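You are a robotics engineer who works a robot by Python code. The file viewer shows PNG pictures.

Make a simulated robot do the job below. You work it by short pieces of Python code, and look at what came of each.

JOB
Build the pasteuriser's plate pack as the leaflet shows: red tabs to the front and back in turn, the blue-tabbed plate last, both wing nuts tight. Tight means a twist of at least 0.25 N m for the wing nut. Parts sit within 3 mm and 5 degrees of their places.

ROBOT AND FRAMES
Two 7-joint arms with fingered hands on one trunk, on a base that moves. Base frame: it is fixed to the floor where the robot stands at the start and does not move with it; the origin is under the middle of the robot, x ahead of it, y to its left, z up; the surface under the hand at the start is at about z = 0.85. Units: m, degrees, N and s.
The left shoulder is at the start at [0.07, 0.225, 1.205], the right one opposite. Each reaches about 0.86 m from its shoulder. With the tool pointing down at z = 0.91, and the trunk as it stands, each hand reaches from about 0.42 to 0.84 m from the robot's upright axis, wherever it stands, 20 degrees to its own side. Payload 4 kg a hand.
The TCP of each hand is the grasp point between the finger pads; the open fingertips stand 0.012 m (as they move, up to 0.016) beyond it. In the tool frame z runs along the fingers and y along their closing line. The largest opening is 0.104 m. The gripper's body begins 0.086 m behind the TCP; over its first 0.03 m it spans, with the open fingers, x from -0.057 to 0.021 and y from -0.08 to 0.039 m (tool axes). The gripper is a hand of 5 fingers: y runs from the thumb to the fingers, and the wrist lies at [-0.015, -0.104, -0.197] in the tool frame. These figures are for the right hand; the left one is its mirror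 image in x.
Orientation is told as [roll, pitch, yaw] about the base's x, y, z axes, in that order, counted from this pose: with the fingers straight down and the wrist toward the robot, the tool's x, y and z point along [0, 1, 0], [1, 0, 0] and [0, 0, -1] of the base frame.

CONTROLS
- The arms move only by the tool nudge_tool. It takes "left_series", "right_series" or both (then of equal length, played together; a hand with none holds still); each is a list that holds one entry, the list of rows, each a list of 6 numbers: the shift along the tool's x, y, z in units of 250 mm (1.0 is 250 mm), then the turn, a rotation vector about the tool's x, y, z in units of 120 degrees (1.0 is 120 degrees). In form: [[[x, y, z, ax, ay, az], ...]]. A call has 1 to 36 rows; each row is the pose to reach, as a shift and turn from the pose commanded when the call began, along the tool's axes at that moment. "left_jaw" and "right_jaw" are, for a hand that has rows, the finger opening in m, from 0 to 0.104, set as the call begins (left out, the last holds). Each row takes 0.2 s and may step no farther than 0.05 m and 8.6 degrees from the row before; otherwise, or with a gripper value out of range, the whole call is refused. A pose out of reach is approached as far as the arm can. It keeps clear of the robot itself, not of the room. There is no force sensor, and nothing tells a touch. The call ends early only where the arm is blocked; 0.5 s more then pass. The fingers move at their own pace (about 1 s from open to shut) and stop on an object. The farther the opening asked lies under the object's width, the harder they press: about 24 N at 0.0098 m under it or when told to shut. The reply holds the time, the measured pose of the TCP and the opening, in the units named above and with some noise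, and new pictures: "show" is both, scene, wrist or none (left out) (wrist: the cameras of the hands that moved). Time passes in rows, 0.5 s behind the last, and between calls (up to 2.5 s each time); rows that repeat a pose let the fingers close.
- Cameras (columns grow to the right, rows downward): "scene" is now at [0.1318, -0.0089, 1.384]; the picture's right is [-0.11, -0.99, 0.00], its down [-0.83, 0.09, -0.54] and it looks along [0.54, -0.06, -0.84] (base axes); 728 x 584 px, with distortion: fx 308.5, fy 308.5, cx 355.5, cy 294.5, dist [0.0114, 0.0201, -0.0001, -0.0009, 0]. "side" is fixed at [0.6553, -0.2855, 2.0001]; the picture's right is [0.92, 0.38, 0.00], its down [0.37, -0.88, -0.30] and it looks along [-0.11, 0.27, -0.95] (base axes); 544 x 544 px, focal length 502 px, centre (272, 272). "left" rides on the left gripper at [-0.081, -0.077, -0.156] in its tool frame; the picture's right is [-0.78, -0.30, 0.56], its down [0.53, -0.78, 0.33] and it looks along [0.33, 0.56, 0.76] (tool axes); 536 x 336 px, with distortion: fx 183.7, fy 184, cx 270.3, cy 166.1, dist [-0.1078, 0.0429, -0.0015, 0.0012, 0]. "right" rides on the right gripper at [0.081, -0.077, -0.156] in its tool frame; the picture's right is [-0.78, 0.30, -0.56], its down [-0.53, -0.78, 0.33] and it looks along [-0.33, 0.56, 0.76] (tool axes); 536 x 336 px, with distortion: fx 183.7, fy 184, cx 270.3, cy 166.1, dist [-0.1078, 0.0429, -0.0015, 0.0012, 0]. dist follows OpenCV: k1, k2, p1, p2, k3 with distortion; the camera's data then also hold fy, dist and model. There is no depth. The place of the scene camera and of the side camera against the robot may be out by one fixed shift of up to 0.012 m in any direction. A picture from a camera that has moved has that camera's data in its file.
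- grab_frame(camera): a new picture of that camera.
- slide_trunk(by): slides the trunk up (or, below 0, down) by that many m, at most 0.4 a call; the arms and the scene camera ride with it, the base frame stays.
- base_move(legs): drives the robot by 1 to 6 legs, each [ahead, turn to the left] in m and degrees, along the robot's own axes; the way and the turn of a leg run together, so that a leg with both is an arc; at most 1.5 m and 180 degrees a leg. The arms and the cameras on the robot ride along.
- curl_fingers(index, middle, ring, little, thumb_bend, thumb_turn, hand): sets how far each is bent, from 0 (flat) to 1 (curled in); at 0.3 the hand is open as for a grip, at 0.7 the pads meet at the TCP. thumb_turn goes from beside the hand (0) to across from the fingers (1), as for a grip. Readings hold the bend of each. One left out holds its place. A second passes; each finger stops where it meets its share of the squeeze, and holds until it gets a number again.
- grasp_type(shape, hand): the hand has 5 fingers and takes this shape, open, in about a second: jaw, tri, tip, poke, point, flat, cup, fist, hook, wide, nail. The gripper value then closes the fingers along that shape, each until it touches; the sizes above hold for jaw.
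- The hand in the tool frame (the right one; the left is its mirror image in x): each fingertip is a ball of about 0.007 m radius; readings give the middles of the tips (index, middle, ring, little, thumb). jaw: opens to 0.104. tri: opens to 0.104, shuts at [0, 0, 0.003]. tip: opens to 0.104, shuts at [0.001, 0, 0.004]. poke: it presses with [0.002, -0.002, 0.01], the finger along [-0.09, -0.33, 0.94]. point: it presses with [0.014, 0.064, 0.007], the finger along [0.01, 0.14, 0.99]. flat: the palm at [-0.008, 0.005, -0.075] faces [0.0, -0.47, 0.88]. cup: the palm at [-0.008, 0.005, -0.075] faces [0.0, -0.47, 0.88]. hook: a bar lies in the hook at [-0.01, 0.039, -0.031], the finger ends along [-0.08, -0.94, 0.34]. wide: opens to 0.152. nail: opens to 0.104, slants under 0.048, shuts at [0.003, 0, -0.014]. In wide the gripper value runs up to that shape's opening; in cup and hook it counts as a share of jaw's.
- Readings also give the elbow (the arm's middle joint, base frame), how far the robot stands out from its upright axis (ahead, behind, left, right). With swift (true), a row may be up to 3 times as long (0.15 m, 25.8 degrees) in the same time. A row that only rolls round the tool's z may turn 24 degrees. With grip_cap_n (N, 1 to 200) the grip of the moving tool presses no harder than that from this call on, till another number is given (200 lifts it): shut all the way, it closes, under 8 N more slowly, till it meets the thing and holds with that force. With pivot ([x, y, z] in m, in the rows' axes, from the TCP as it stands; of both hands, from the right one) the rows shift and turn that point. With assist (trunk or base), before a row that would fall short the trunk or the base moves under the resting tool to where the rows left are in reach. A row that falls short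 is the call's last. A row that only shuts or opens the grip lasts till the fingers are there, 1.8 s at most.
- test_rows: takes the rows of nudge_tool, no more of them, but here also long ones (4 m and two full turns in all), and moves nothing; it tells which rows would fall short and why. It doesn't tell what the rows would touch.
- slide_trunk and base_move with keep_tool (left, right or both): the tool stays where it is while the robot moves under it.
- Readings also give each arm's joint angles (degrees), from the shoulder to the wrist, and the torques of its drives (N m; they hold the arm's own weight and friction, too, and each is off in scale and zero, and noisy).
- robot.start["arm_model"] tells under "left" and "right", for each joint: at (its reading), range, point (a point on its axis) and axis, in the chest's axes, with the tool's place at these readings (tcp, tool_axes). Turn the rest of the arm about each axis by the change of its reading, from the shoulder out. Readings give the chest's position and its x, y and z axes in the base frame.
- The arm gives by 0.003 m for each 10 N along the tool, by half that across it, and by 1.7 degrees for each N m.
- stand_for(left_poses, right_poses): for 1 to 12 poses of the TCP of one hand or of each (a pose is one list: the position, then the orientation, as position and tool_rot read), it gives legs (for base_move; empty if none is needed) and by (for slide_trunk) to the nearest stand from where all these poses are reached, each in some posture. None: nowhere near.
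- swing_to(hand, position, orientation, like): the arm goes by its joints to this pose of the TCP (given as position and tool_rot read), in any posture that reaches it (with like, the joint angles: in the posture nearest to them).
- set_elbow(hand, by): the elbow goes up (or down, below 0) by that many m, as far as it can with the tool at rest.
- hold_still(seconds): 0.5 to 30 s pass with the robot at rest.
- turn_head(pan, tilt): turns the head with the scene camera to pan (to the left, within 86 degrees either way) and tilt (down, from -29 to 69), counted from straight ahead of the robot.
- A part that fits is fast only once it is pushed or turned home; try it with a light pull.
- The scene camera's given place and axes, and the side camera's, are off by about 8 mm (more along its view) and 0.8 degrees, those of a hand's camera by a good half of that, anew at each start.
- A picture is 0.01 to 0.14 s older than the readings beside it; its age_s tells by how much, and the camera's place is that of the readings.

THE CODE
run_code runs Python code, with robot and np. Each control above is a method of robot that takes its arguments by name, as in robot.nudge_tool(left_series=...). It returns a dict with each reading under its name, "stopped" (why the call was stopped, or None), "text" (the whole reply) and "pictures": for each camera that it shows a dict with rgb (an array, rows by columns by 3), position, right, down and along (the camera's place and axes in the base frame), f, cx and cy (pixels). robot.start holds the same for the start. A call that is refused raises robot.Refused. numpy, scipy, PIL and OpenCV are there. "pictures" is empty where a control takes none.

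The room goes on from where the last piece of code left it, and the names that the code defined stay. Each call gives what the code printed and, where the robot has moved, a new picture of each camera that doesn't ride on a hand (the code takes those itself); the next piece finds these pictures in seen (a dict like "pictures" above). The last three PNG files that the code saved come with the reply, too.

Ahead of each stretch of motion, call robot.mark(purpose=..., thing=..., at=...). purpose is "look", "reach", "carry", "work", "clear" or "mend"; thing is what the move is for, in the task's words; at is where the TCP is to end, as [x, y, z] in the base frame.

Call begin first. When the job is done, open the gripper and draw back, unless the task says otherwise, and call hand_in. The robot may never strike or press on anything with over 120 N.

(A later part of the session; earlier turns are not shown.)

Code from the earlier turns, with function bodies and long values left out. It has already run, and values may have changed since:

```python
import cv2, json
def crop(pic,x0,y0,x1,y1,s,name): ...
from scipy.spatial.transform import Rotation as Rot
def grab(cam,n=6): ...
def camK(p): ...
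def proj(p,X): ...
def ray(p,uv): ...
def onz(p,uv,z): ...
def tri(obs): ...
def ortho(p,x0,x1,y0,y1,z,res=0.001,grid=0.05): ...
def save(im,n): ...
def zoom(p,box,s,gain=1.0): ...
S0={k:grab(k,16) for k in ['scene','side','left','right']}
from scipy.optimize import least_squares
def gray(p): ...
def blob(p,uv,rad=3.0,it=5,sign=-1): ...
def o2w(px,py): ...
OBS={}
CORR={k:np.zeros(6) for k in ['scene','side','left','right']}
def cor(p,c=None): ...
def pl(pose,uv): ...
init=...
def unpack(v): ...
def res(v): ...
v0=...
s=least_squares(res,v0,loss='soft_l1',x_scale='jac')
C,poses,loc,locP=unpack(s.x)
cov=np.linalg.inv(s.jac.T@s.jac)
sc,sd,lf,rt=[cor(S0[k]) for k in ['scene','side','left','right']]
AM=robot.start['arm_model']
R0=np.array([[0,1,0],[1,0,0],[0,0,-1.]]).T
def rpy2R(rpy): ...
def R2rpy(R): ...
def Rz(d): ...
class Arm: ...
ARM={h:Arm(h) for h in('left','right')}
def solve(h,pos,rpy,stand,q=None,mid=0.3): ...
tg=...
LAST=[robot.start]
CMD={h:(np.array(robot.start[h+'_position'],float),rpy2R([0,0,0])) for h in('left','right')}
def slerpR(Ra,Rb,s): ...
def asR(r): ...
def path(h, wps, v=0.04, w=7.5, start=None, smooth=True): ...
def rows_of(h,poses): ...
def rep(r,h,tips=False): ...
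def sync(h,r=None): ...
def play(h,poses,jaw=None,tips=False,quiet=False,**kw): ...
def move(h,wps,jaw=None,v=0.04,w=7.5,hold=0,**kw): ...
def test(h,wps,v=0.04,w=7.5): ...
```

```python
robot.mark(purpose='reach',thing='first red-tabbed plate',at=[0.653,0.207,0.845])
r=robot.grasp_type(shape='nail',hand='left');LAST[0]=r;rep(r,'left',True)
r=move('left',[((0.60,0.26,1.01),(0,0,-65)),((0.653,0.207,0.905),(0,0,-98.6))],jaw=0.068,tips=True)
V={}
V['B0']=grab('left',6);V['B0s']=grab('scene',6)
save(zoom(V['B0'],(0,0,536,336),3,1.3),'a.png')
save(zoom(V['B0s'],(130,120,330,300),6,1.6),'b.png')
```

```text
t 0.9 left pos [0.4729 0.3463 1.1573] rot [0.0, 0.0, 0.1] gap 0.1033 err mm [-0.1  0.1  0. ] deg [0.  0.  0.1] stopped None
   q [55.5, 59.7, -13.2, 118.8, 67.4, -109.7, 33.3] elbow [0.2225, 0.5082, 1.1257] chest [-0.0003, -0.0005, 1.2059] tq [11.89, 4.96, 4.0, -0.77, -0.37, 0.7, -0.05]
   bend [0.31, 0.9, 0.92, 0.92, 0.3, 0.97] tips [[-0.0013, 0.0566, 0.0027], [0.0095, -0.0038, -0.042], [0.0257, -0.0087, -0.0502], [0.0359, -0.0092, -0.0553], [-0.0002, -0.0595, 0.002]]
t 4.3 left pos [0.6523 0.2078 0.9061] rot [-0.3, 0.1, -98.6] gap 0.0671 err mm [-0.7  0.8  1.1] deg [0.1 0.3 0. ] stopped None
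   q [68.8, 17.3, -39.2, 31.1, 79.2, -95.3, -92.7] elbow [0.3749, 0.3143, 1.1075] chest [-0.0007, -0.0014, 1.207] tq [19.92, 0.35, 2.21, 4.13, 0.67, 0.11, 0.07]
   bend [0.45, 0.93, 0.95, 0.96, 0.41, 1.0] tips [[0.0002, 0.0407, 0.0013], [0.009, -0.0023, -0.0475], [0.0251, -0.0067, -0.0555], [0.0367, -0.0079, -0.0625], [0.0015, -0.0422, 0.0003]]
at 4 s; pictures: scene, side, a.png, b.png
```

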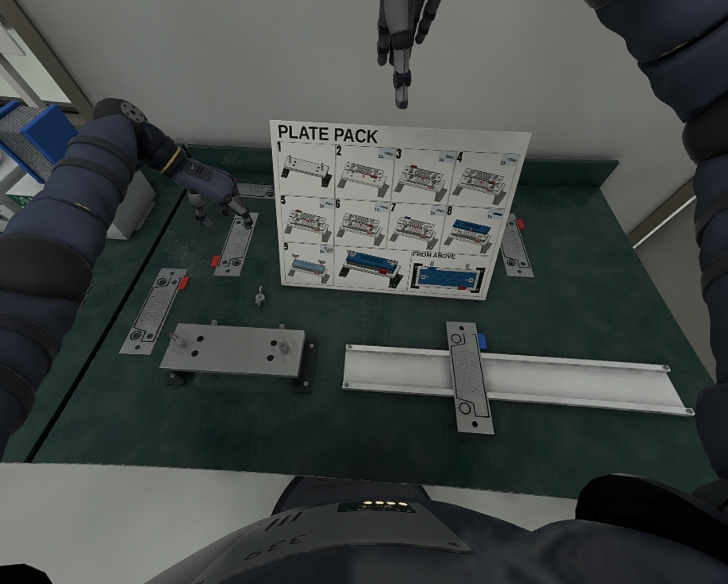

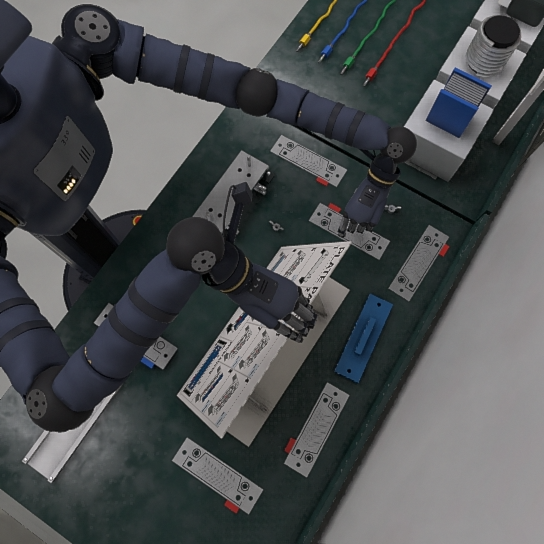

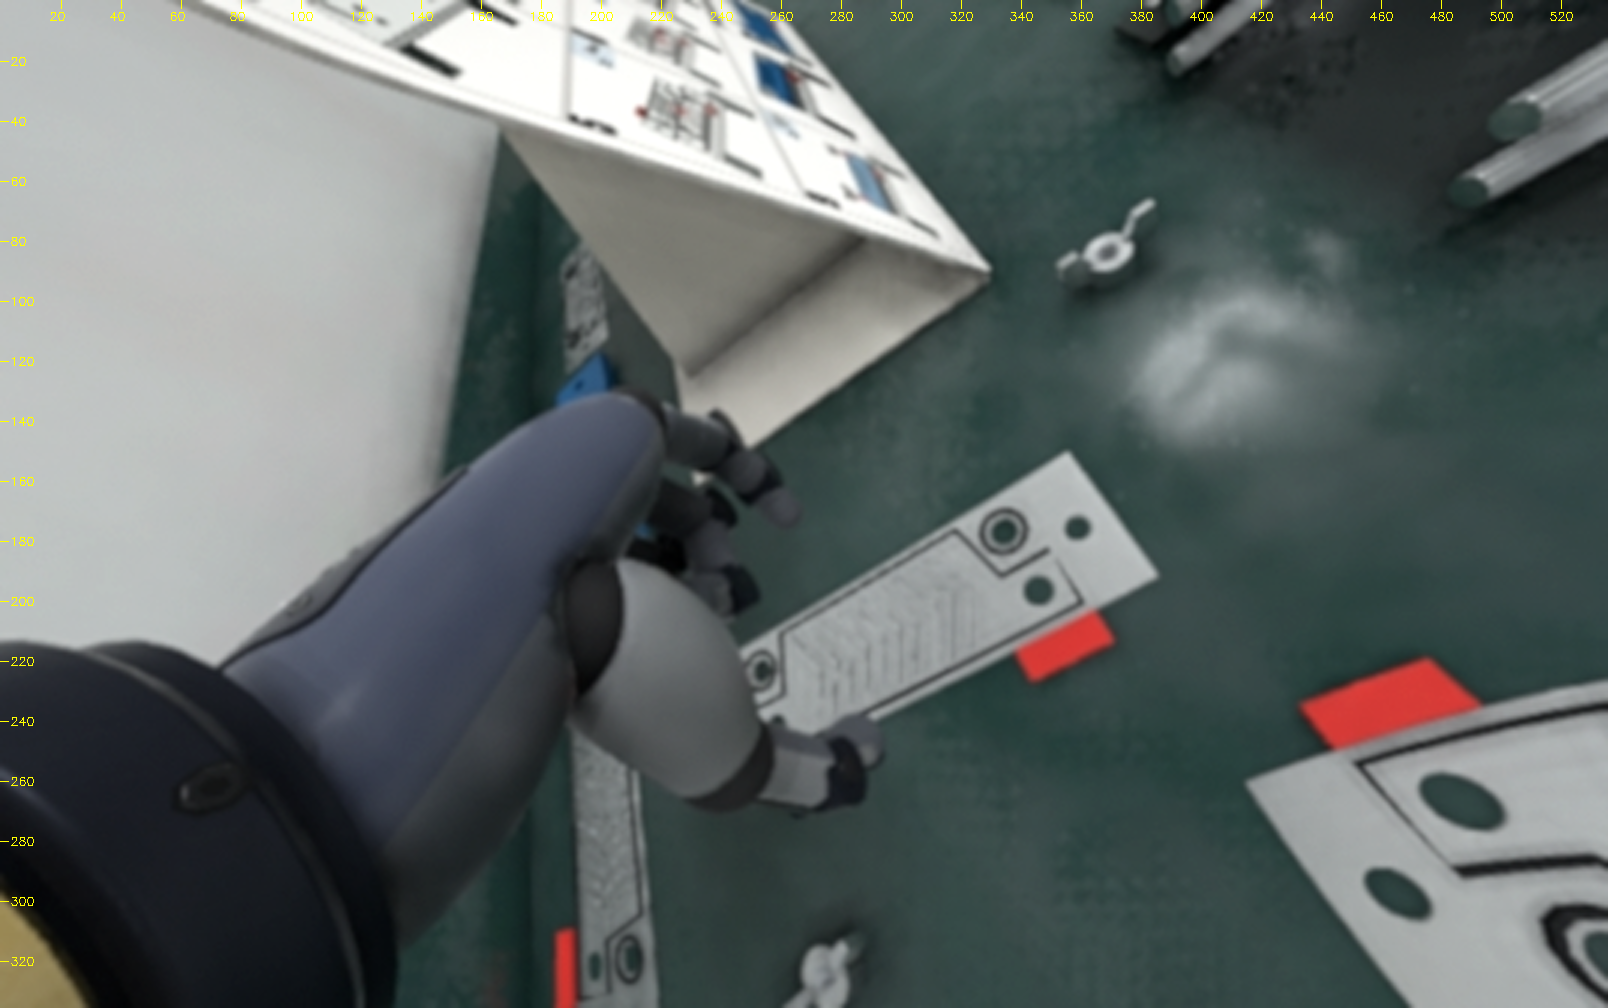

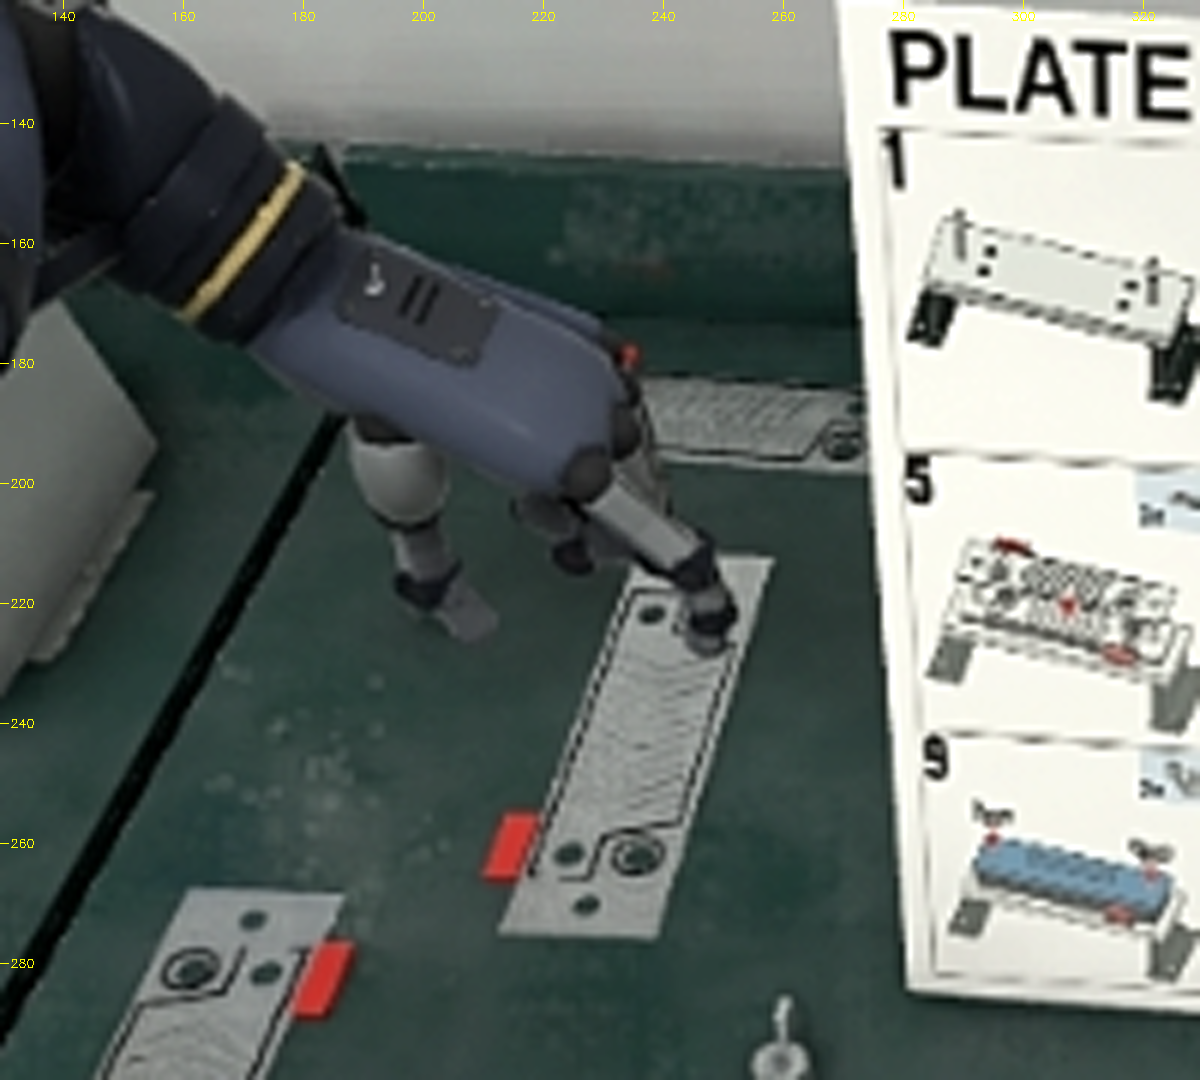

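```python
def hole(p,X,rad,Rn=None,sign=-1,it=4,ret=False):
    # centre of a round mark near world point X lying in a plane (normal Rn[:,2]); returns pixel of its centre
    q=cor(p);g=gray(p);Rn=np.eye(3) if Rn is None else Rn;X=np.array(X,float)
    n=41;ax=np.linspace(-1,1,n)*rad*1.5;U,W=np.meshgrid(ax,ax);d=np.hypot(U,W)
    for _ in range(it):
        G=X+U.ravel()[:,None]*Rn[:,0]+W.ravel()[:,None]*Rn[:,1]
        uv=proj(q,G).astype(np.float32)
        pa=cv2.remap(g,uv[:,0].reshape(n,n),uv[:,1].reshape(n,n),cv2.INTER_LINEAR)*sign
        bg=np.median(pa[(d>rad*1.3)&(d<rad*1.5)]);pk=np.percentile(pa[d<rad*1.2],95)
        w=np.clip((pa-bg)/(pk-bg+1e-6)-0.3,0,0.4)*(d<rad*1.5)
        X=X+(w*U).sum()/(w.sum()+1e-9)*Rn[:,0]+(w*W).sum()/(w.sum()+1e-9)*Rn[:,1]
    if ret: return proj(q,X)[0],X,np.sqrt(((pa-bg)/(pk-bg)>0.5)[d<rad*1.5].sum()*(ax[1]-ax[0])**2/np.pi),pk-bg
    return proj(q,X)[0]
VO=[]  # (viewkey, feature, uv)
for (c,n),uv in OBS.items(): V['S'+c]=S0[c];VO.append(('S'+c,n,uv))
def addobs(key,n,uv,rad,z):
    p=V[key];X=onz(cor(p),uv,z)[0];u,X2,rr,con=hole(p,X,rad,ret=True);VO.append((key,n,u));print(key,n,u.round(1),X2.round(4),'r',round(rr,4),round(con))
for n,uv,rad in [('B1',(1077,527),.0047),('B3',(1039,590),.0055),('A1',(1398,893),.0047),('A3',(1462,801),.0055),('C3',(595,966),.0055)]:
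    addobs('B0',n,np.array(uv)/3-0.33,rad,0.854)
for n,uv,rad in [('B1',(585,905),.0047),('B3',(568,854),.0055),('A1',(254,918),.0047),('A3',(266,973),.0055)]:
    addobs('B0s',n,np.array(uv)/6-0.42+[130,120],rad,0.854)
for n,l in {'P1':locP['1'],'P2':locP['2'],'P3':locP['3'],'P4':locP['4']}.items():
    addobs('B0s',n,proj(cor(V['B0s']),pl(poses['P'],l))[0],.0058,poses['P'][3])
from scipy.sparse import lil_matrix
GX=[s.x.copy()]
def BA(extra=None,sig_t=0.0007,sig_r=0.1):
    keys=sorted(set(k for k,_,_ in VO));n0=len(GX[0])
    by={k:[(n,uv) for kk,n,uv in VO if kk==k] for k in keys}
    def f(v):
        C,poses,loc,locP=unpack(v);r=[]
        for i,k in enumerate(keys):
            d=v[n0+6*i:n0+6*i+6]*(V[k]['name']!='side');q=cor(cor(V[k],C[V[k]['name']]),d)
            X=[pl(poses[n[0]],(locP if n[0]=='P' else loc)[n[1]]) for n,_ in by[k]]
            r+=list(((proj(q,X)-np.array([u for _,u in by[k]]))/0.15).ravel())
        for k in C:
            sp,sr=(0.007,0.5) if k in('scene','side') else (0.0035,0.3)
            r+=list(C[k][:3]/(sp*np.array([1,1,1.6])))+list(C[k][3:]/np.radians(sr))
        r.append((v[24]-0.852)/0.005)
        for i,k in enumerate(keys):
            r+=list(v[n0+6*i:n0+6*i+3]/sig_t)+list(v[n0+6*i+3:n0+6*i+6]/np.radians(sig_r))
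        if extra: r+=list(extra(v))
        return np.array(r)
    s=least_squares(f,np.r_[GX[0],np.zeros(6*len(keys))],loss='soft_l1',f_scale=2,x_scale='jac',max_nfev=30)
    GX[0]=s.x[:n0].copy();C,poses,loc,locP=unpack(s.x)
    e=np.abs(s.fun[:2*len(VO)])*0.15;print('px',e.mean().round(3),e.max().round(2))
    for k in C: print(k,(C[k][:3]*1000).round(1),np.degrees(C[k][3:]).round(2)); CORR[k]=C[k].copy()
    for k,p in poses.items(): print(k,np.round([p[0],p[1],np.degrees(p[2]),p[3]],4).tolist())
    print(s.x[28:31].round(4),'sd',np.sqrt(np.diag(np.linalg.inv(s.jac.T@s.jac)))[24:37].round(4))
    for i,k in enumerate(keys): print(k,(s.x[n0+6*i:n0+6*i+3]*1000).round(1),np.degrees(s.x[n0+6*i+3:n0+6*i+6]).round(2),end='; ')
    print()
    return poses,loc,locP
poses,loc,locP=BA()
def tipsW(r,h): return np.array(r[h+'_position'])+np.array(r[h+'_fingertips'])@rpy2R(r[h+'_tool_rot']).T
T=tipsW(r,'left');print(T)
print(proj(cor(V['B0']),T[[0,4]]),proj(V['B0'],T[[0,4]]),proj(cor(V['B0s']),T[[0,4]]))
save(zoom(V['B0'],(220,130,320,280),9,1.8),'a.png')
save(ortho(cor(V['B0']),0.5,0.76,0.14,0.38,poses['B'][3],0.00022,0.02),'b.png')
```

```text
B0 B1 [358.7 175.6] [0.5738 0.2192 0.854 ] r 0.0043 96
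B0 B3 [345.7 196.4] [0.5982 0.2285 0.854 ] r 0.0052 86
B0 A1 [465.  297.2] [0.5788 0.335  0.854 ] r 0.0046 92
B0 A3 [486.1 266.4] [0.5543 0.3257 0.854 ] r 0.0055 91
B0 C3 [198.1 321.6] [0.8636 0.2534 0.854 ] r 0.0048 37
B0s B1 [227.3 270.5] [0.569  0.2198 0.854 ] r 0.0043 59
B0s B3 [224.4 261.9] [0.5937 0.2289 0.854 ] r 0.0051 58
B0s A1 [171.7 273. ] [0.574  0.3359 0.854 ] r 0.0043 51
B0s A3 [173.9 281.9] [0.5496 0.3264 0.854 ] r 0.005 56
B0s P1 [199.8 338.4] [0.3813 0.2229 0.9127] r 0.0052 76
B0s P2 [194.3 353. ] [0.3558 0.2273 0.9127] r 0.0053 78
B0s P3 [273.4 342.7] [0.3605 0.101  0.9127] r 0.0051 79
B0s P4 [270.  357.5] [0.335  0.1055 0.9127] r 0.0052 81
px 0.053 0.57
scene [ 3.4 -7.3  0.7] [ 0.03 -0.04  0.35]
side [1.2 6.5 0.5] [0.16 0.02 0.09]
left [ 0.  -0.8 10.5] [-0.35  0.3   0.1 ]
right [ 3.1  2.  -0.6] [ 0.18 -0.26  0.  ]
A [0.4927, 0.3469, -8.6786, 0.8532]
B [0.6552, 0.2051, 171.361, 0.8532]
C [0.8383, 0.1939, 78.3095, 0.8532]
D [0.7503, -0.2563, -97.2938, 0.8532]
E [0.5882, -0.4257, -9.6331, 0.8532]
F [0.2951, -0.2274, -9.7485, 0.8644]
G [0.7766, -0.0296, 86.034, 0.8613]
P [0.3601, 0.1624, 80.271, 0.9122]
[0.0848 0.0619 0.013 ] sd [0.003  0.0031 0.0031 0.003  0.0004 0.0003 0.0001 0.0009 0.0012 0.0036
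 0.0011 0.0011 0.0036]
B0 [ 0.1 -0.1 -0.1] [ 0.01  0.03 -0.01]; B0s [ 0.  -0.1  0.1] [ 0.   -0.01  0.01]; Sleft [-0.1  0.1  0.2] [-0.05 -0.    0.02]; Sright [ 0.1  0.1 -0. ] [ 0.02 -0.03  0.  ]; Sscene [ 0.   0.  -0.1] [-0.    0.    0.01]; Sside [0. 0. 0.] [0. 0. 0.]; 
[[0.64640528 0.16753103 0.90472794]
 [0.66177614 0.20860926 0.95355617]
 [0.67839221 0.21053237 0.96147943]
 [0.6900755  0.20996683 0.96842068]
 [0.66009202 0.24930192 0.9058658 ]]
[[262.33284588 171.94236801]
 [286.34960173 248.34792813]] [[261.86045947 169.91269653]
 [284.62899722 241.26211511]] [[247.02793585 226.65838954]
 [208.77537977 224.34692633]]
at 4 s; pictures: a.png, b.png
```

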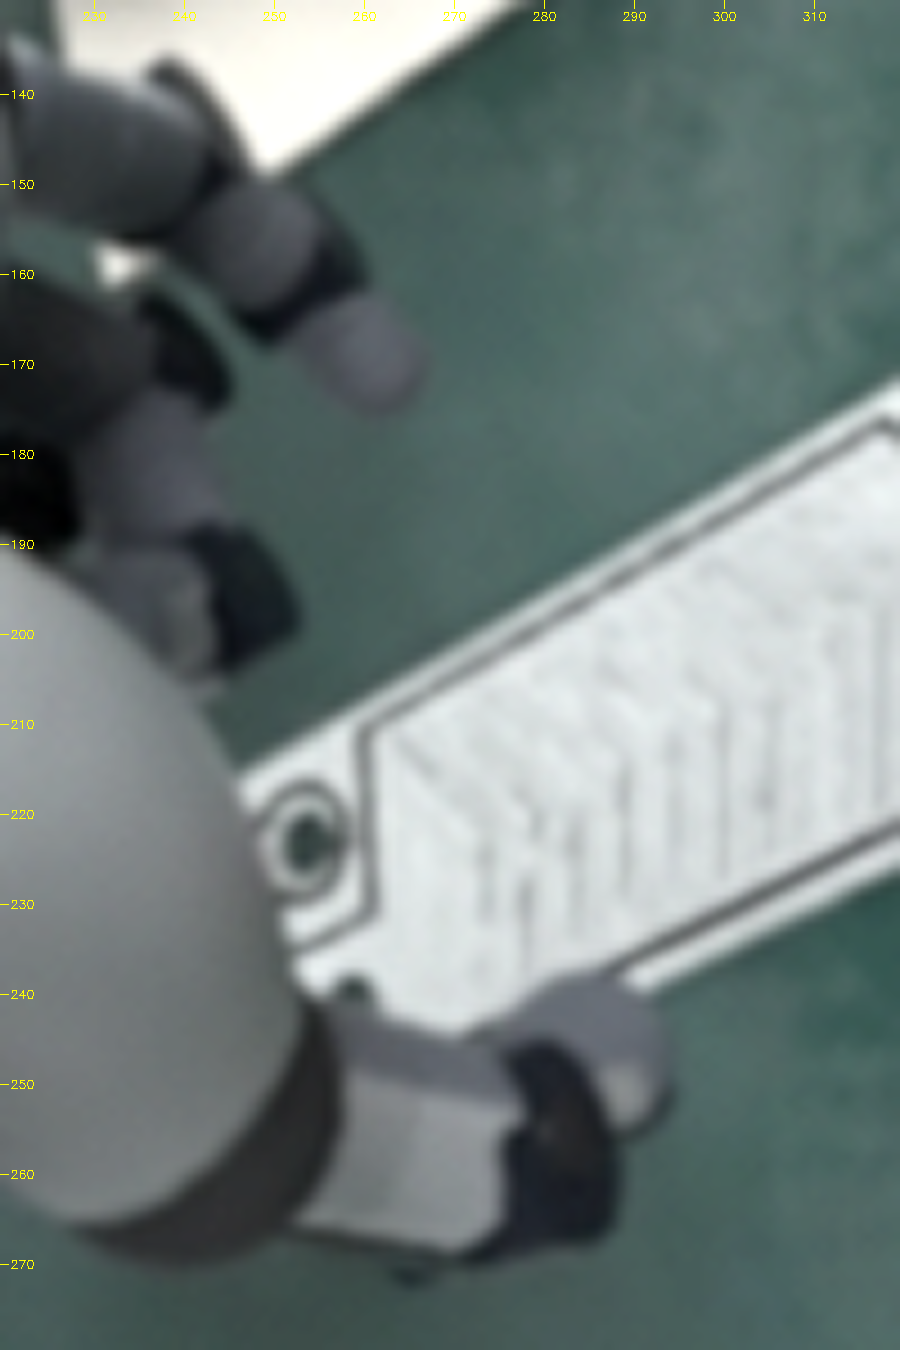

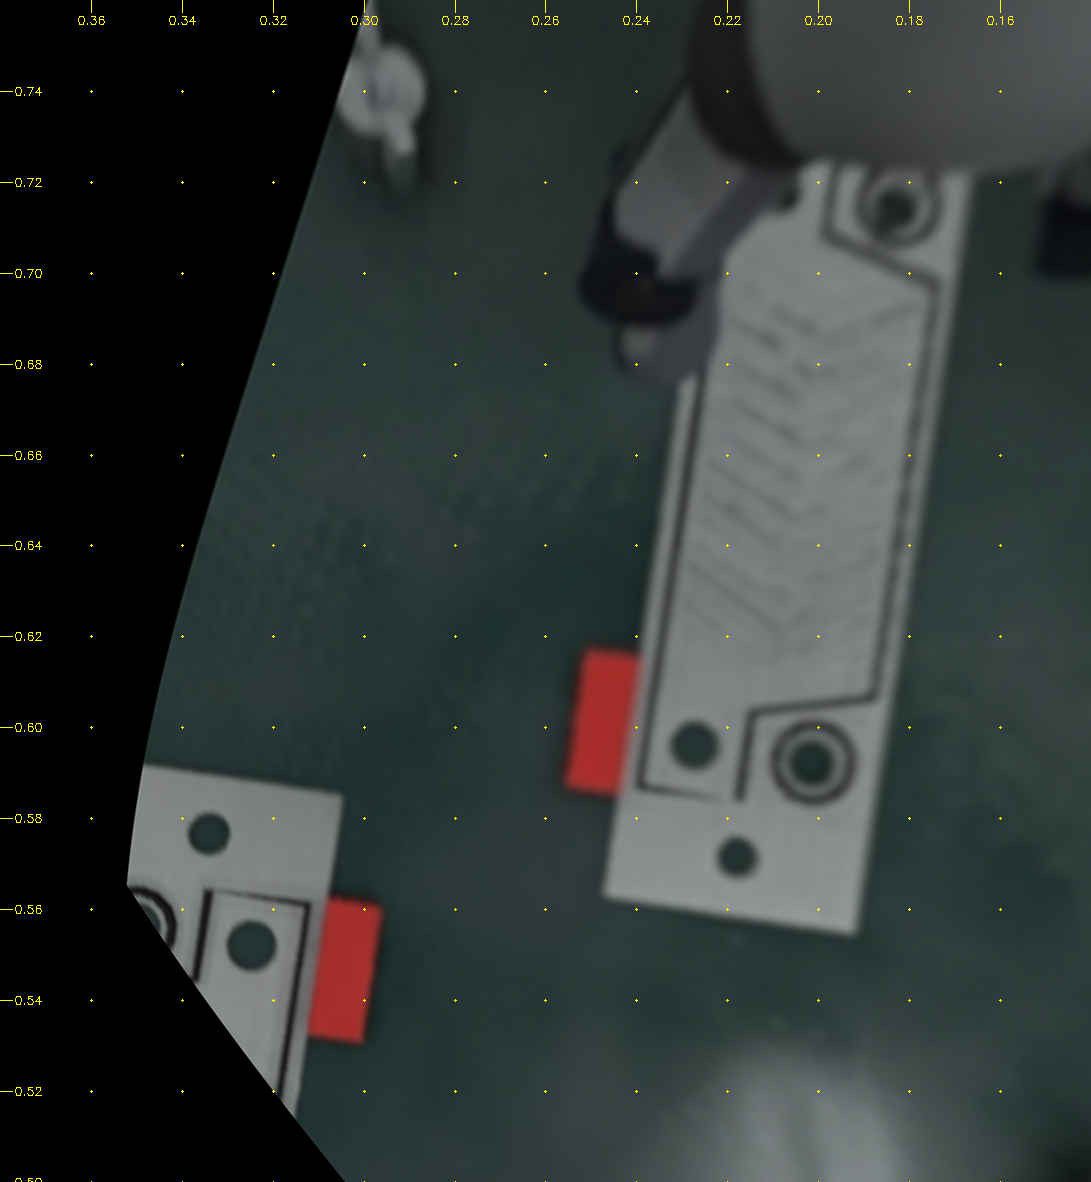

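```python
TIPO=[('B0',T[0],(260.8,169.5)),('B0',T[4],(286,246.5)),('B0s',T[0],(246.8,225)),('B0s',T[4],(207.7,222))]
def extra(v):
    C=unpack(v)[0];r=[]
    for k,X,uv in TIPO: r+=list((proj(cor(V[k],C[V[k]['name']]),X)[0]-uv)/0.8)
    return r
poses,loc,locP=BA(extra)
print(np.round(extra(GX[0]),1))
b=poses['B']
r=move('left',[((b[0]-0.0005,b[1]-0.001,0.869),(0,0,np.degrees(b[2])-270))],jaw=0.058,v=0.02,tips=True)
V['B1']=grab('left',6);V['B1s']=grab('scene',6)
save(zoom(V['B1'],(220,110,400,280),7,1.6),'a.png')
save(zoom(V['B1s'],(180,180,280,285),10,1.6),'b.png')
print(tipsW(r,'left')[[0,4]])
```

```text
px 0.053 0.58
scene [ 3.8 -4.7  1.7] [ 0.06 -0.06  0.35]
side [ 1.3  7.7 -0.6] [0.18 0.02 0.07]
left [ 1.3  1.6 12.5] [-0.39  0.33  0.1 ]
right [2.5 2.5 1. ] [ 0.2  -0.27  0.03]
A [0.4928, 0.3481, -8.679, 0.8489]
B [0.656, 0.2057, 171.3547, 0.8489]
C [0.8399, 0.1944, 78.309, 0.8489]
D [0.7514, -0.2577, -97.307, 0.8489]
E [0.5885, -0.4279, -9.6497, 0.8489]
F [0.2943, -0.2286, -9.7673, 0.8601]
G [0.7779, -0.0301, 86.0199, 0.8571]
P [0.3596, 0.1629, 80.2545, 0.9081]
[0.0852 0.0622 0.013 ] sd [0.0016 0.0017 0.0017 0.0015 0.0003 0.0002 0.0001 0.0009 0.0008 0.0033
 0.001  0.0007 0.0033]
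B0 [ 0.7 -0.2 -0. ] [ 0.  0. -0.]; B0s [ 0.  -0.2  0. ] [-0.04  0.01 -0.01]; Sleft [-0.2 -0.2  0.2] [-0.08  0.01  0.03]; Sright [0.1 0.1 0. ] [ 0.02 -0.03  0.  ]; Sscene [-0.  -0.1 -0.1] [-0.05  0.02 -0.01]; Sside [0. 0. 0.] [0. 0. 0.]; 
[ 0.5  0.5 -1.   0.4 -0.3  0.2  0.6  1. ]
t 5.2 left pos [0.6554 0.2046 0.8714] rot [-0.4, 0.2, -98.6] gap 0.06 err mm [-0.1 -0.1  2.4] deg [0.3 0.4 0. ] stopped None
   q [69.3, 13.9, -39.5, 21.3, 77.9, -91.8, -99.3] elbow [0.3782, 0.2911, 1.1055] chest [0.0001, -0.0009, 1.2067] tq [19.89, 1.0, 1.06, 3.79, 0.66, 0.03, 0.03]
   bend [0.58, 0.94, 0.96, 0.97, 0.41, 1.0] tips [[0.0, 0.0294, -0.006], [0.0087, -0.0031, -0.049], [0.0245, -0.0072, -0.0566], [0.0352, -0.0078, -0.0631], [-0.0001, -0.0311, -0.0045]]
[[0.65104197 0.17550377 0.87729719]
 [0.65998036 0.23534486 0.87600912]]
at 5 s; pictures: scene, side, a.png, b.png
```

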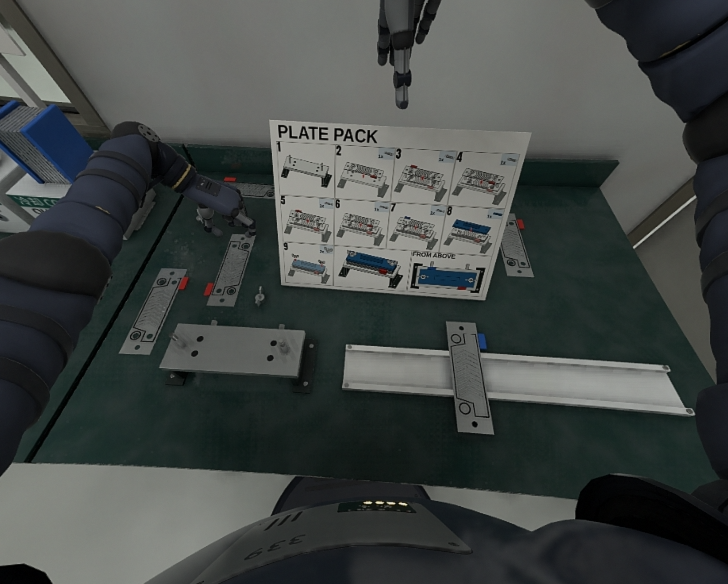

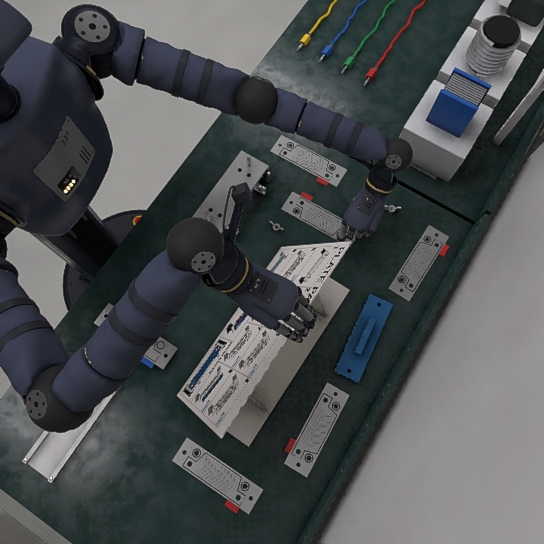

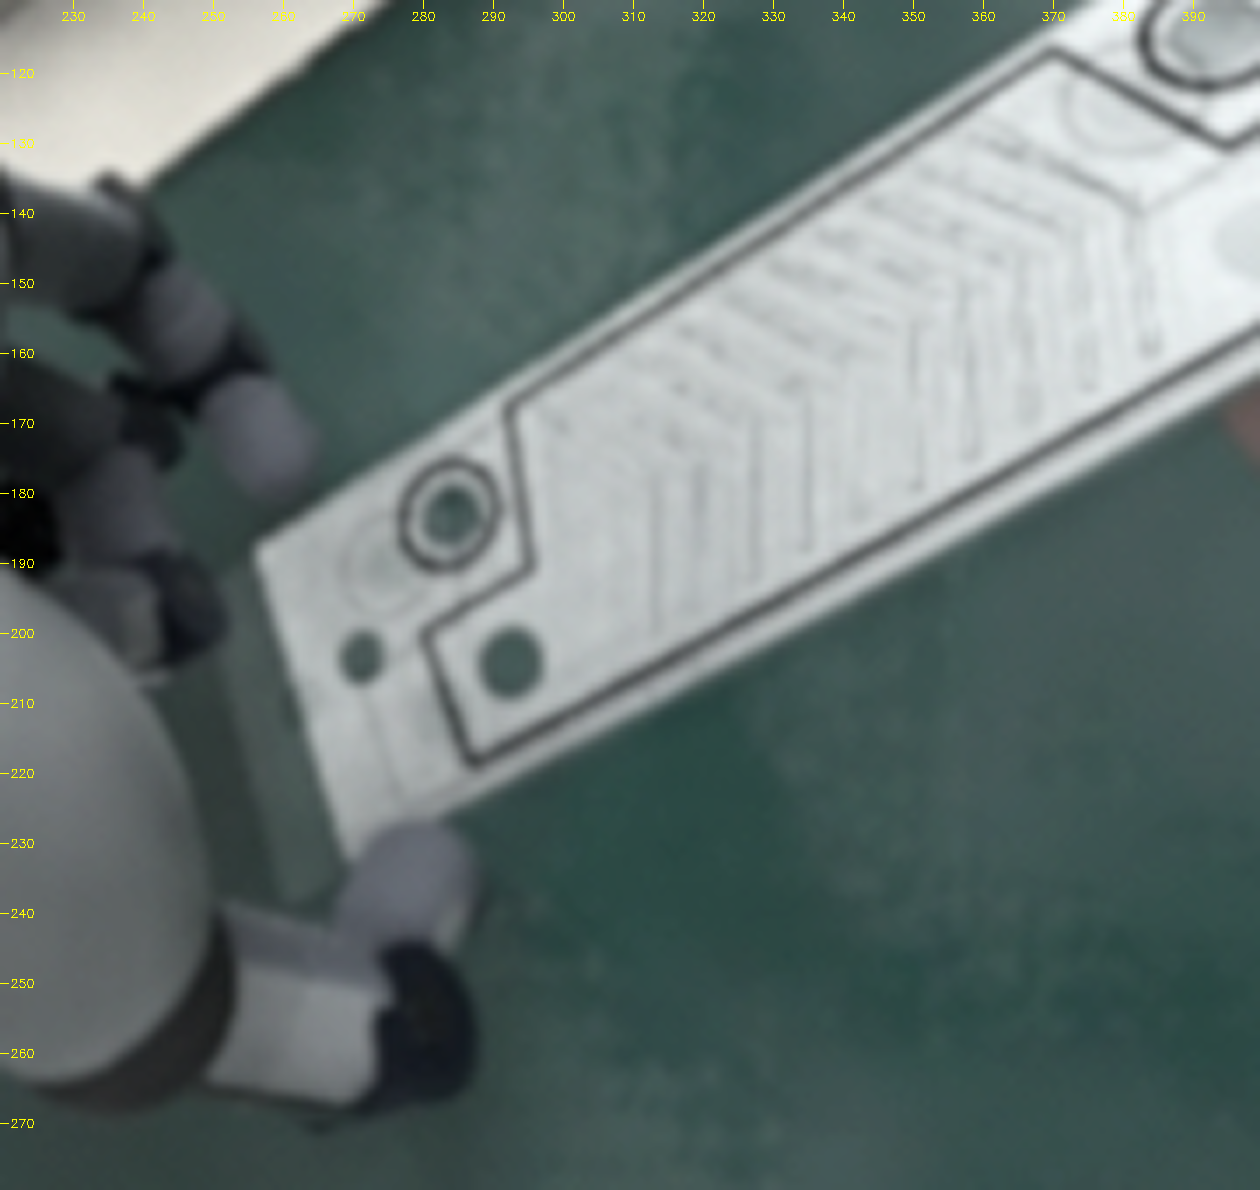

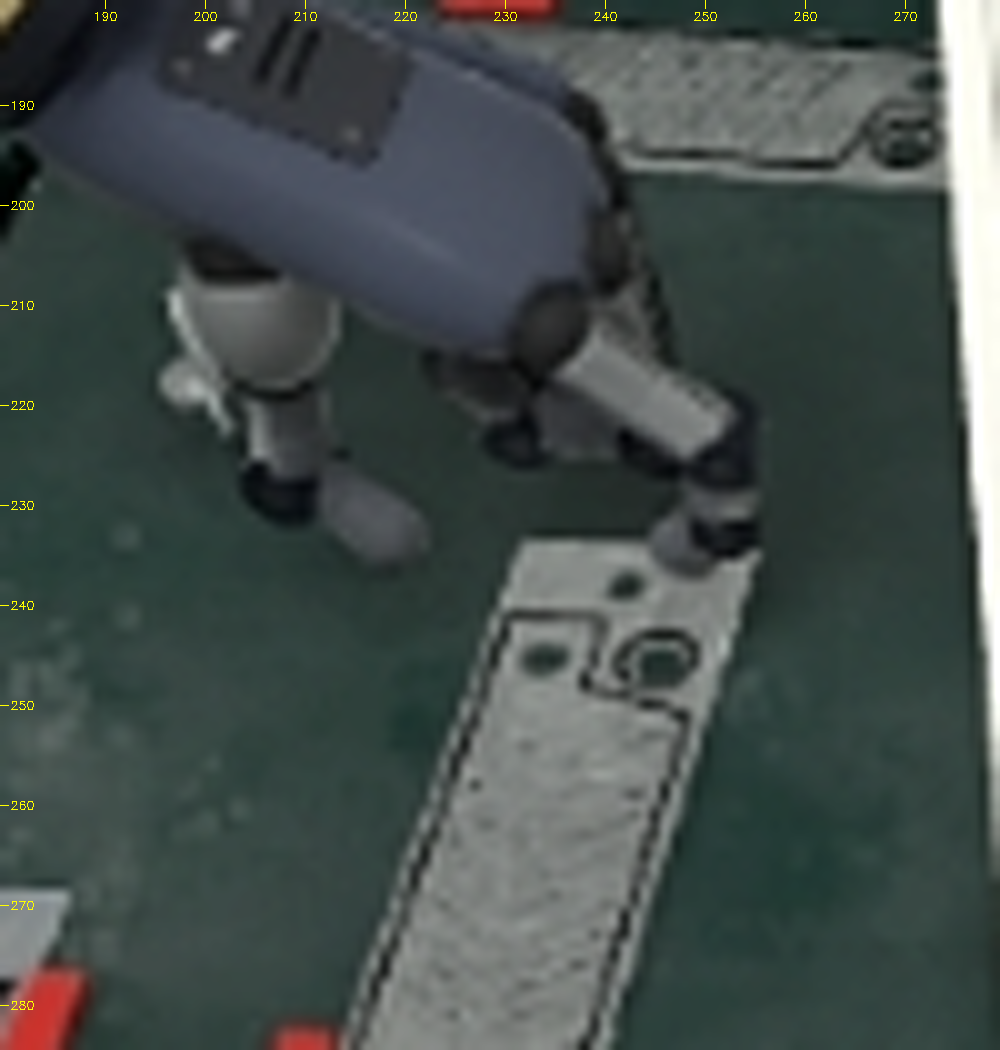

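```python
V['B1']=grab('left',6);V['B1s']=grab('scene',6);V['B1d']=grab('side',6)
save(zoom(V['B1'],(0,0,536,336),3,1.3),'a.png')
save(ortho(cor(V['B1s']),0.25,0.9,0.0,0.45,0.85,0.0006),'b.png')
for k,uvs in (('B1',[(271,203.5),(292.5,204)]),('B1s',[(242,238),(234,245.2)])):
    for uv,rad in zip(uvs,(.0045,.0055)):
        print(k,hole(V[k],onz(cor(V[k]),uv,0.849)[0],rad,ret=True))
print(V['B1']['position'],V['B1']['age_s'])
```

```text
B1 (array([271.1534835, 203.3796225]), array([0.66520415, 0.19407042, 0.849     ]), np.float64(0.004101642751328888), np.float32(75.25338))
B1 (array([292.41784275, 204.39155193]), array([0.64463949, 0.21052603, 0.849     ]), np.float64(0.005240261940158834), np.float32(80.97774))
B1s (array([242.15084842, 238.2063463 ]), array([0.66359081, 0.19445136, 0.849     ]), np.float64(0.003930100356422233), np.float32(49.82409))
B1s (array([233.98109102, 245.4583529 ]), array([0.64266667, 0.21097468, 0.849     ]), np.float64(0.004903887535160924), np.float32(52.522007))
[0.5872 0.2929 1.0262] 0.036
at 5 s; pictures: a.png, b.png
```

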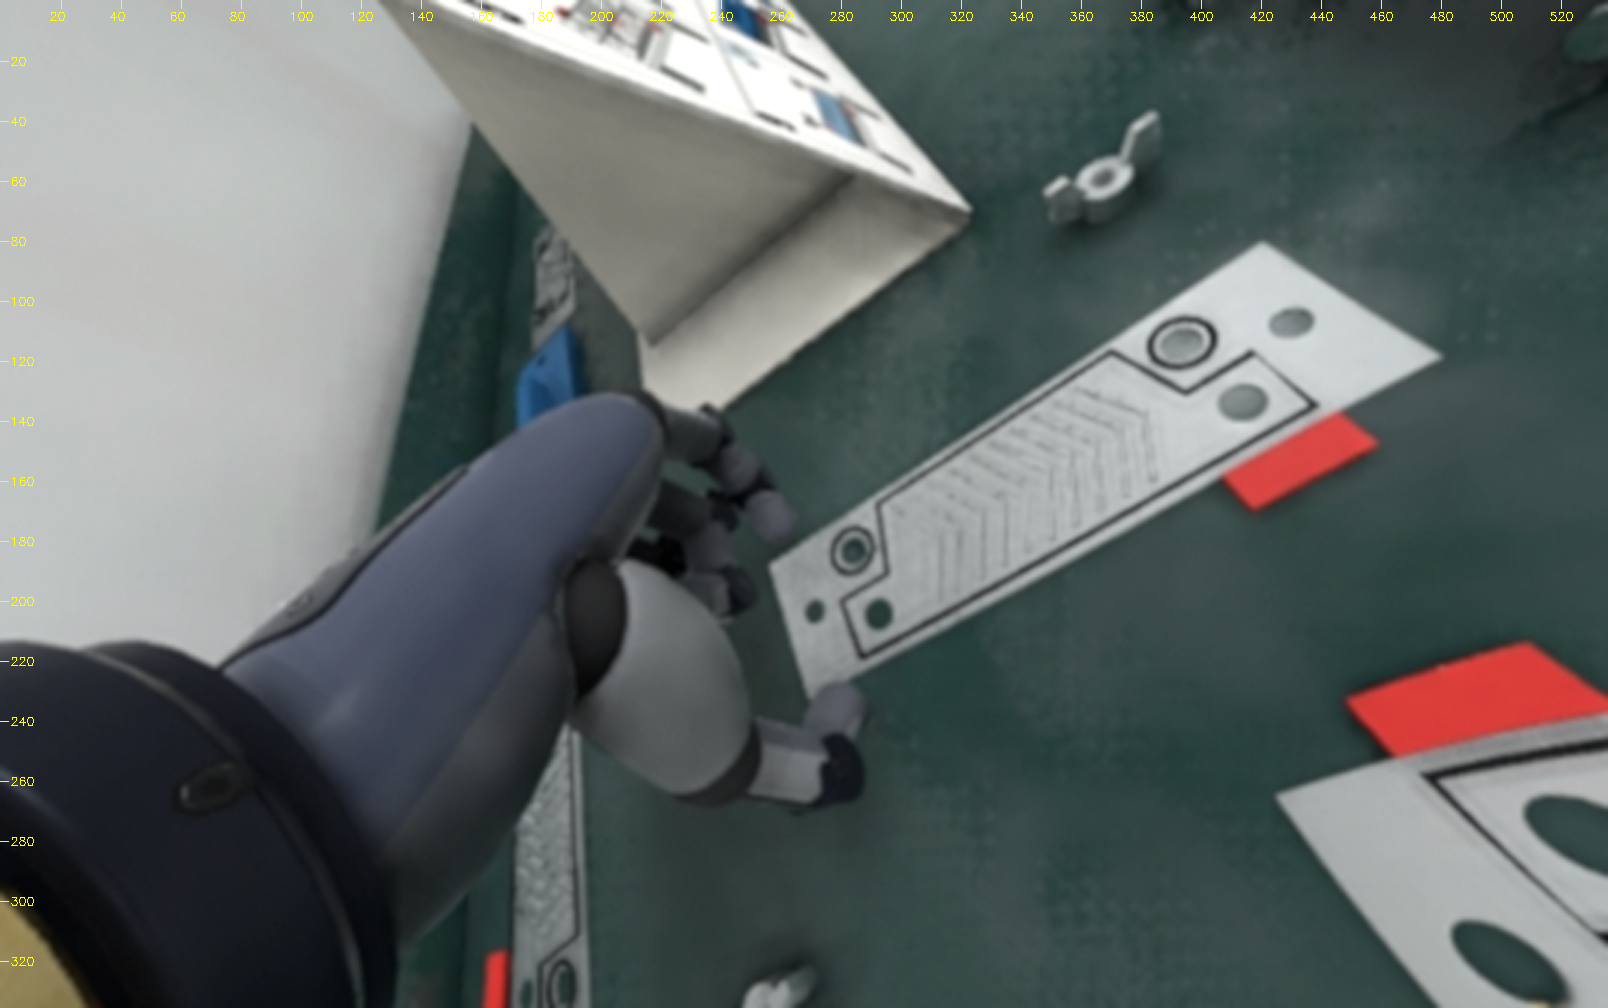

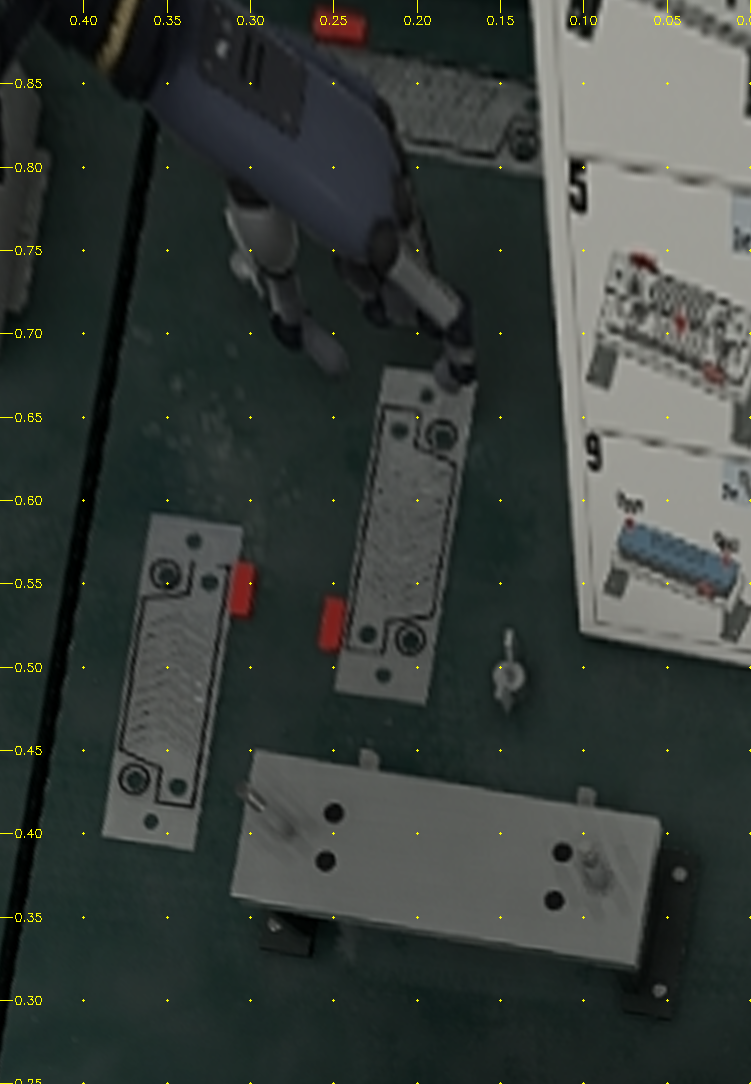

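```python
def planeview(p,c,R,ur,vr,res=0.0002,gain=1.5,grid=0.01):
    us=np.arange(ur[0],ur[1],res);vs=np.arange(vr[1],vr[0],-res);U,W=np.meshgrid(us,vs)
    uv=proj(cor(p),np.array(c)+U.ravel()[:,None]*R[:,0]+W.ravel()[:,None]*R[:,1]).astype(np.float32)
    im=cv2.remap(p['rgb'],uv[:,0].reshape(U.shape),uv[:,1].reshape(U.shape),cv2.INTER_CUBIC)
    im=np.clip(im*float(gain),0,255).astype(np.uint8)
    if grid:
        for gu in np.arange(np.ceil(ur[0]/grid)*grid,ur[1],grid):
            cv2.putText(im,'%d'%round(gu*1000),(int((gu-ur[0])/res)-10,10),0,0.35,(255,255,0),1)
            for gv in np.arange(np.ceil(vr[0]/grid)*grid,vr[1],grid):
                cv2.circle(im,(int(round((gu-ur[0])/res)),int(round((vr[1]-gv)/res))),1,(255,255,0),-1)
    return im
p=V['B1'];zt=0.849
h2=hole(p,onz(cor(p),(271,203.5),zt)[0],.0045,ret=True)[1];h1=hole(p,onz(cor(p),(430,106.7),zt)[0],.0045,ret=True)[1]
print(h1,h2,np.linalg.norm(h1-h2))
cB=(h1+h2)/2;thB=np.degrees(np.arctan2(*(h1-h2)[[1,0]]));print(cB,thB)
im1=planeview(p,cB,Rz(thB),(-.11,.11),(-.045,.035),0.000125,1.3)
b=poses['B'];im2=planeview(V['B0'],[b[0],b[1],b[3]],Rz(np.degrees(b[2])),(-.11,.11),(-.045,.035),0.000125,1.3)
save(np.vstack([im1,im2]),'a.png')
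```

```text
[0.49758742 0.2204472  0.849     ] [0.66520415 0.19407042 0.849     ] 0.16967941265237368
[0.58139578 0.20725881 0.849     ] 171.05706429558467
at 5 s; pictures: a.png
```

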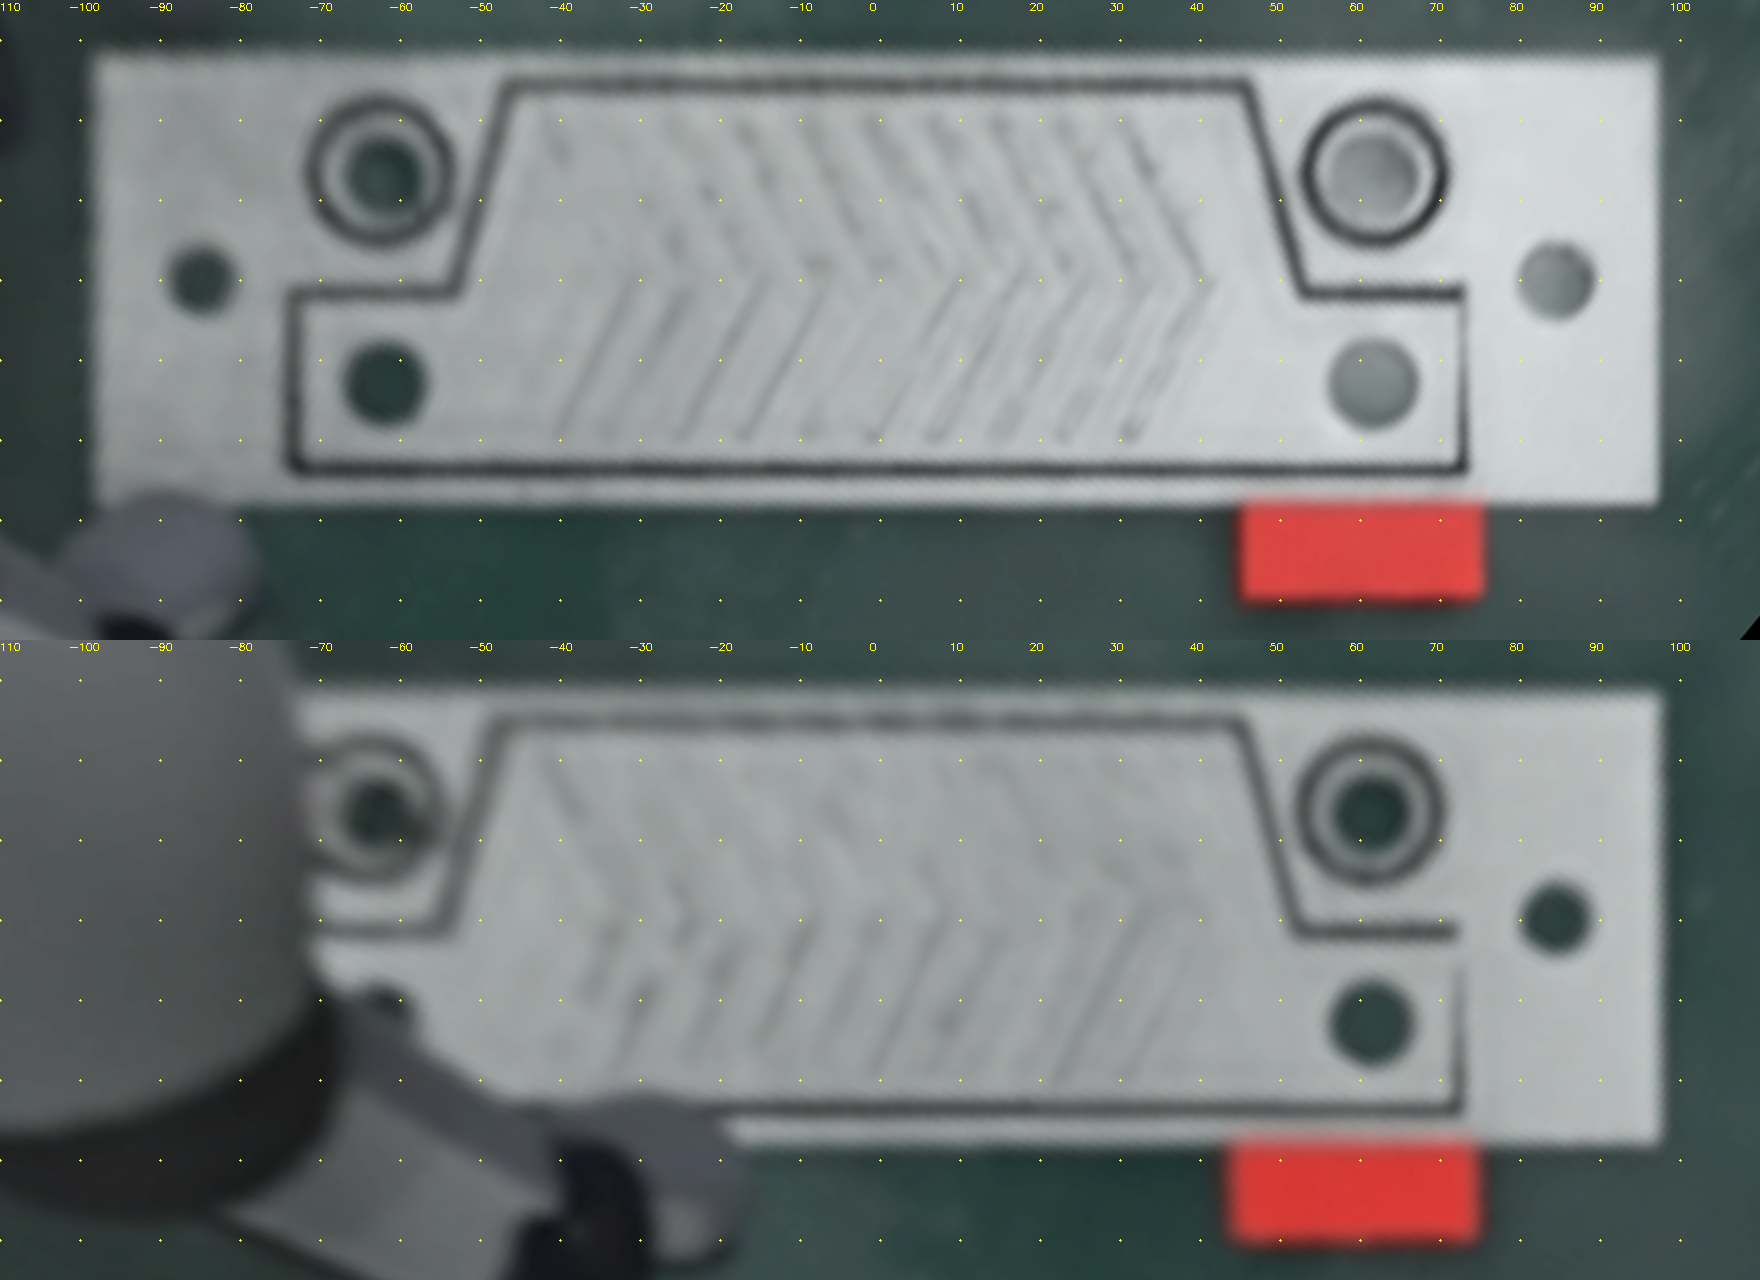

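```python
robot.mark(purpose='reach',thing='first red-tabbed plate',at=[0.581,0.207,0.849])
r=move('left',[((0.60,0.2035,0.866),(0,0,-98.9)),((0.5812,0.2064,0.858),(0,0,-98.9))],v=0.03,tips=True)
print(tipsW(r,'left')[[0,4]])
def look(cam,n=4):
    robot.grab_frame(camera=cam);return grab(cam,n)
V['B2']=look('left');V['B2s']=look('scene')
save(zoom(V['B2'],(220,110,400,280),7,1.6),'a.png')
save(zoom(V['B2s'],(180,210,280,315),10,1.6),'b.png')
```

```text
t 6.5 left pos [0.5816 0.2064 0.8591] rot [-0.1, -0.1, -99.0] gap 0.0581 err mm [0.4 0.  1.1] deg [-0.1  0.1 -0.1] stopped None
   q [50.8, 28.5, -37.3, 62.4, 82.5, -92.4, -81.1] elbow [0.3098, 0.3723, 1.0318] chest [-0.0004, 0.0005, 1.2056] tq [17.73, 1.74, 3.82, 3.88, 0.8, 0.08, -0.09]
   bend [0.52, 0.93, 0.95, 0.96, 0.38, 1.0] tips [[0.0002, 0.0362, -0.0061], [0.0084, -0.0027, -0.047], [0.0255, -0.0072, -0.055], [0.0374, -0.0079, -0.0627], [-0.0008, -0.0366, -0.0076]]
[[0.5761468  0.1706233  0.86526281]
 [0.58655052 0.24268551 0.86663749]]
at 6 s; pictures: scene, side, a.png, b.png
```

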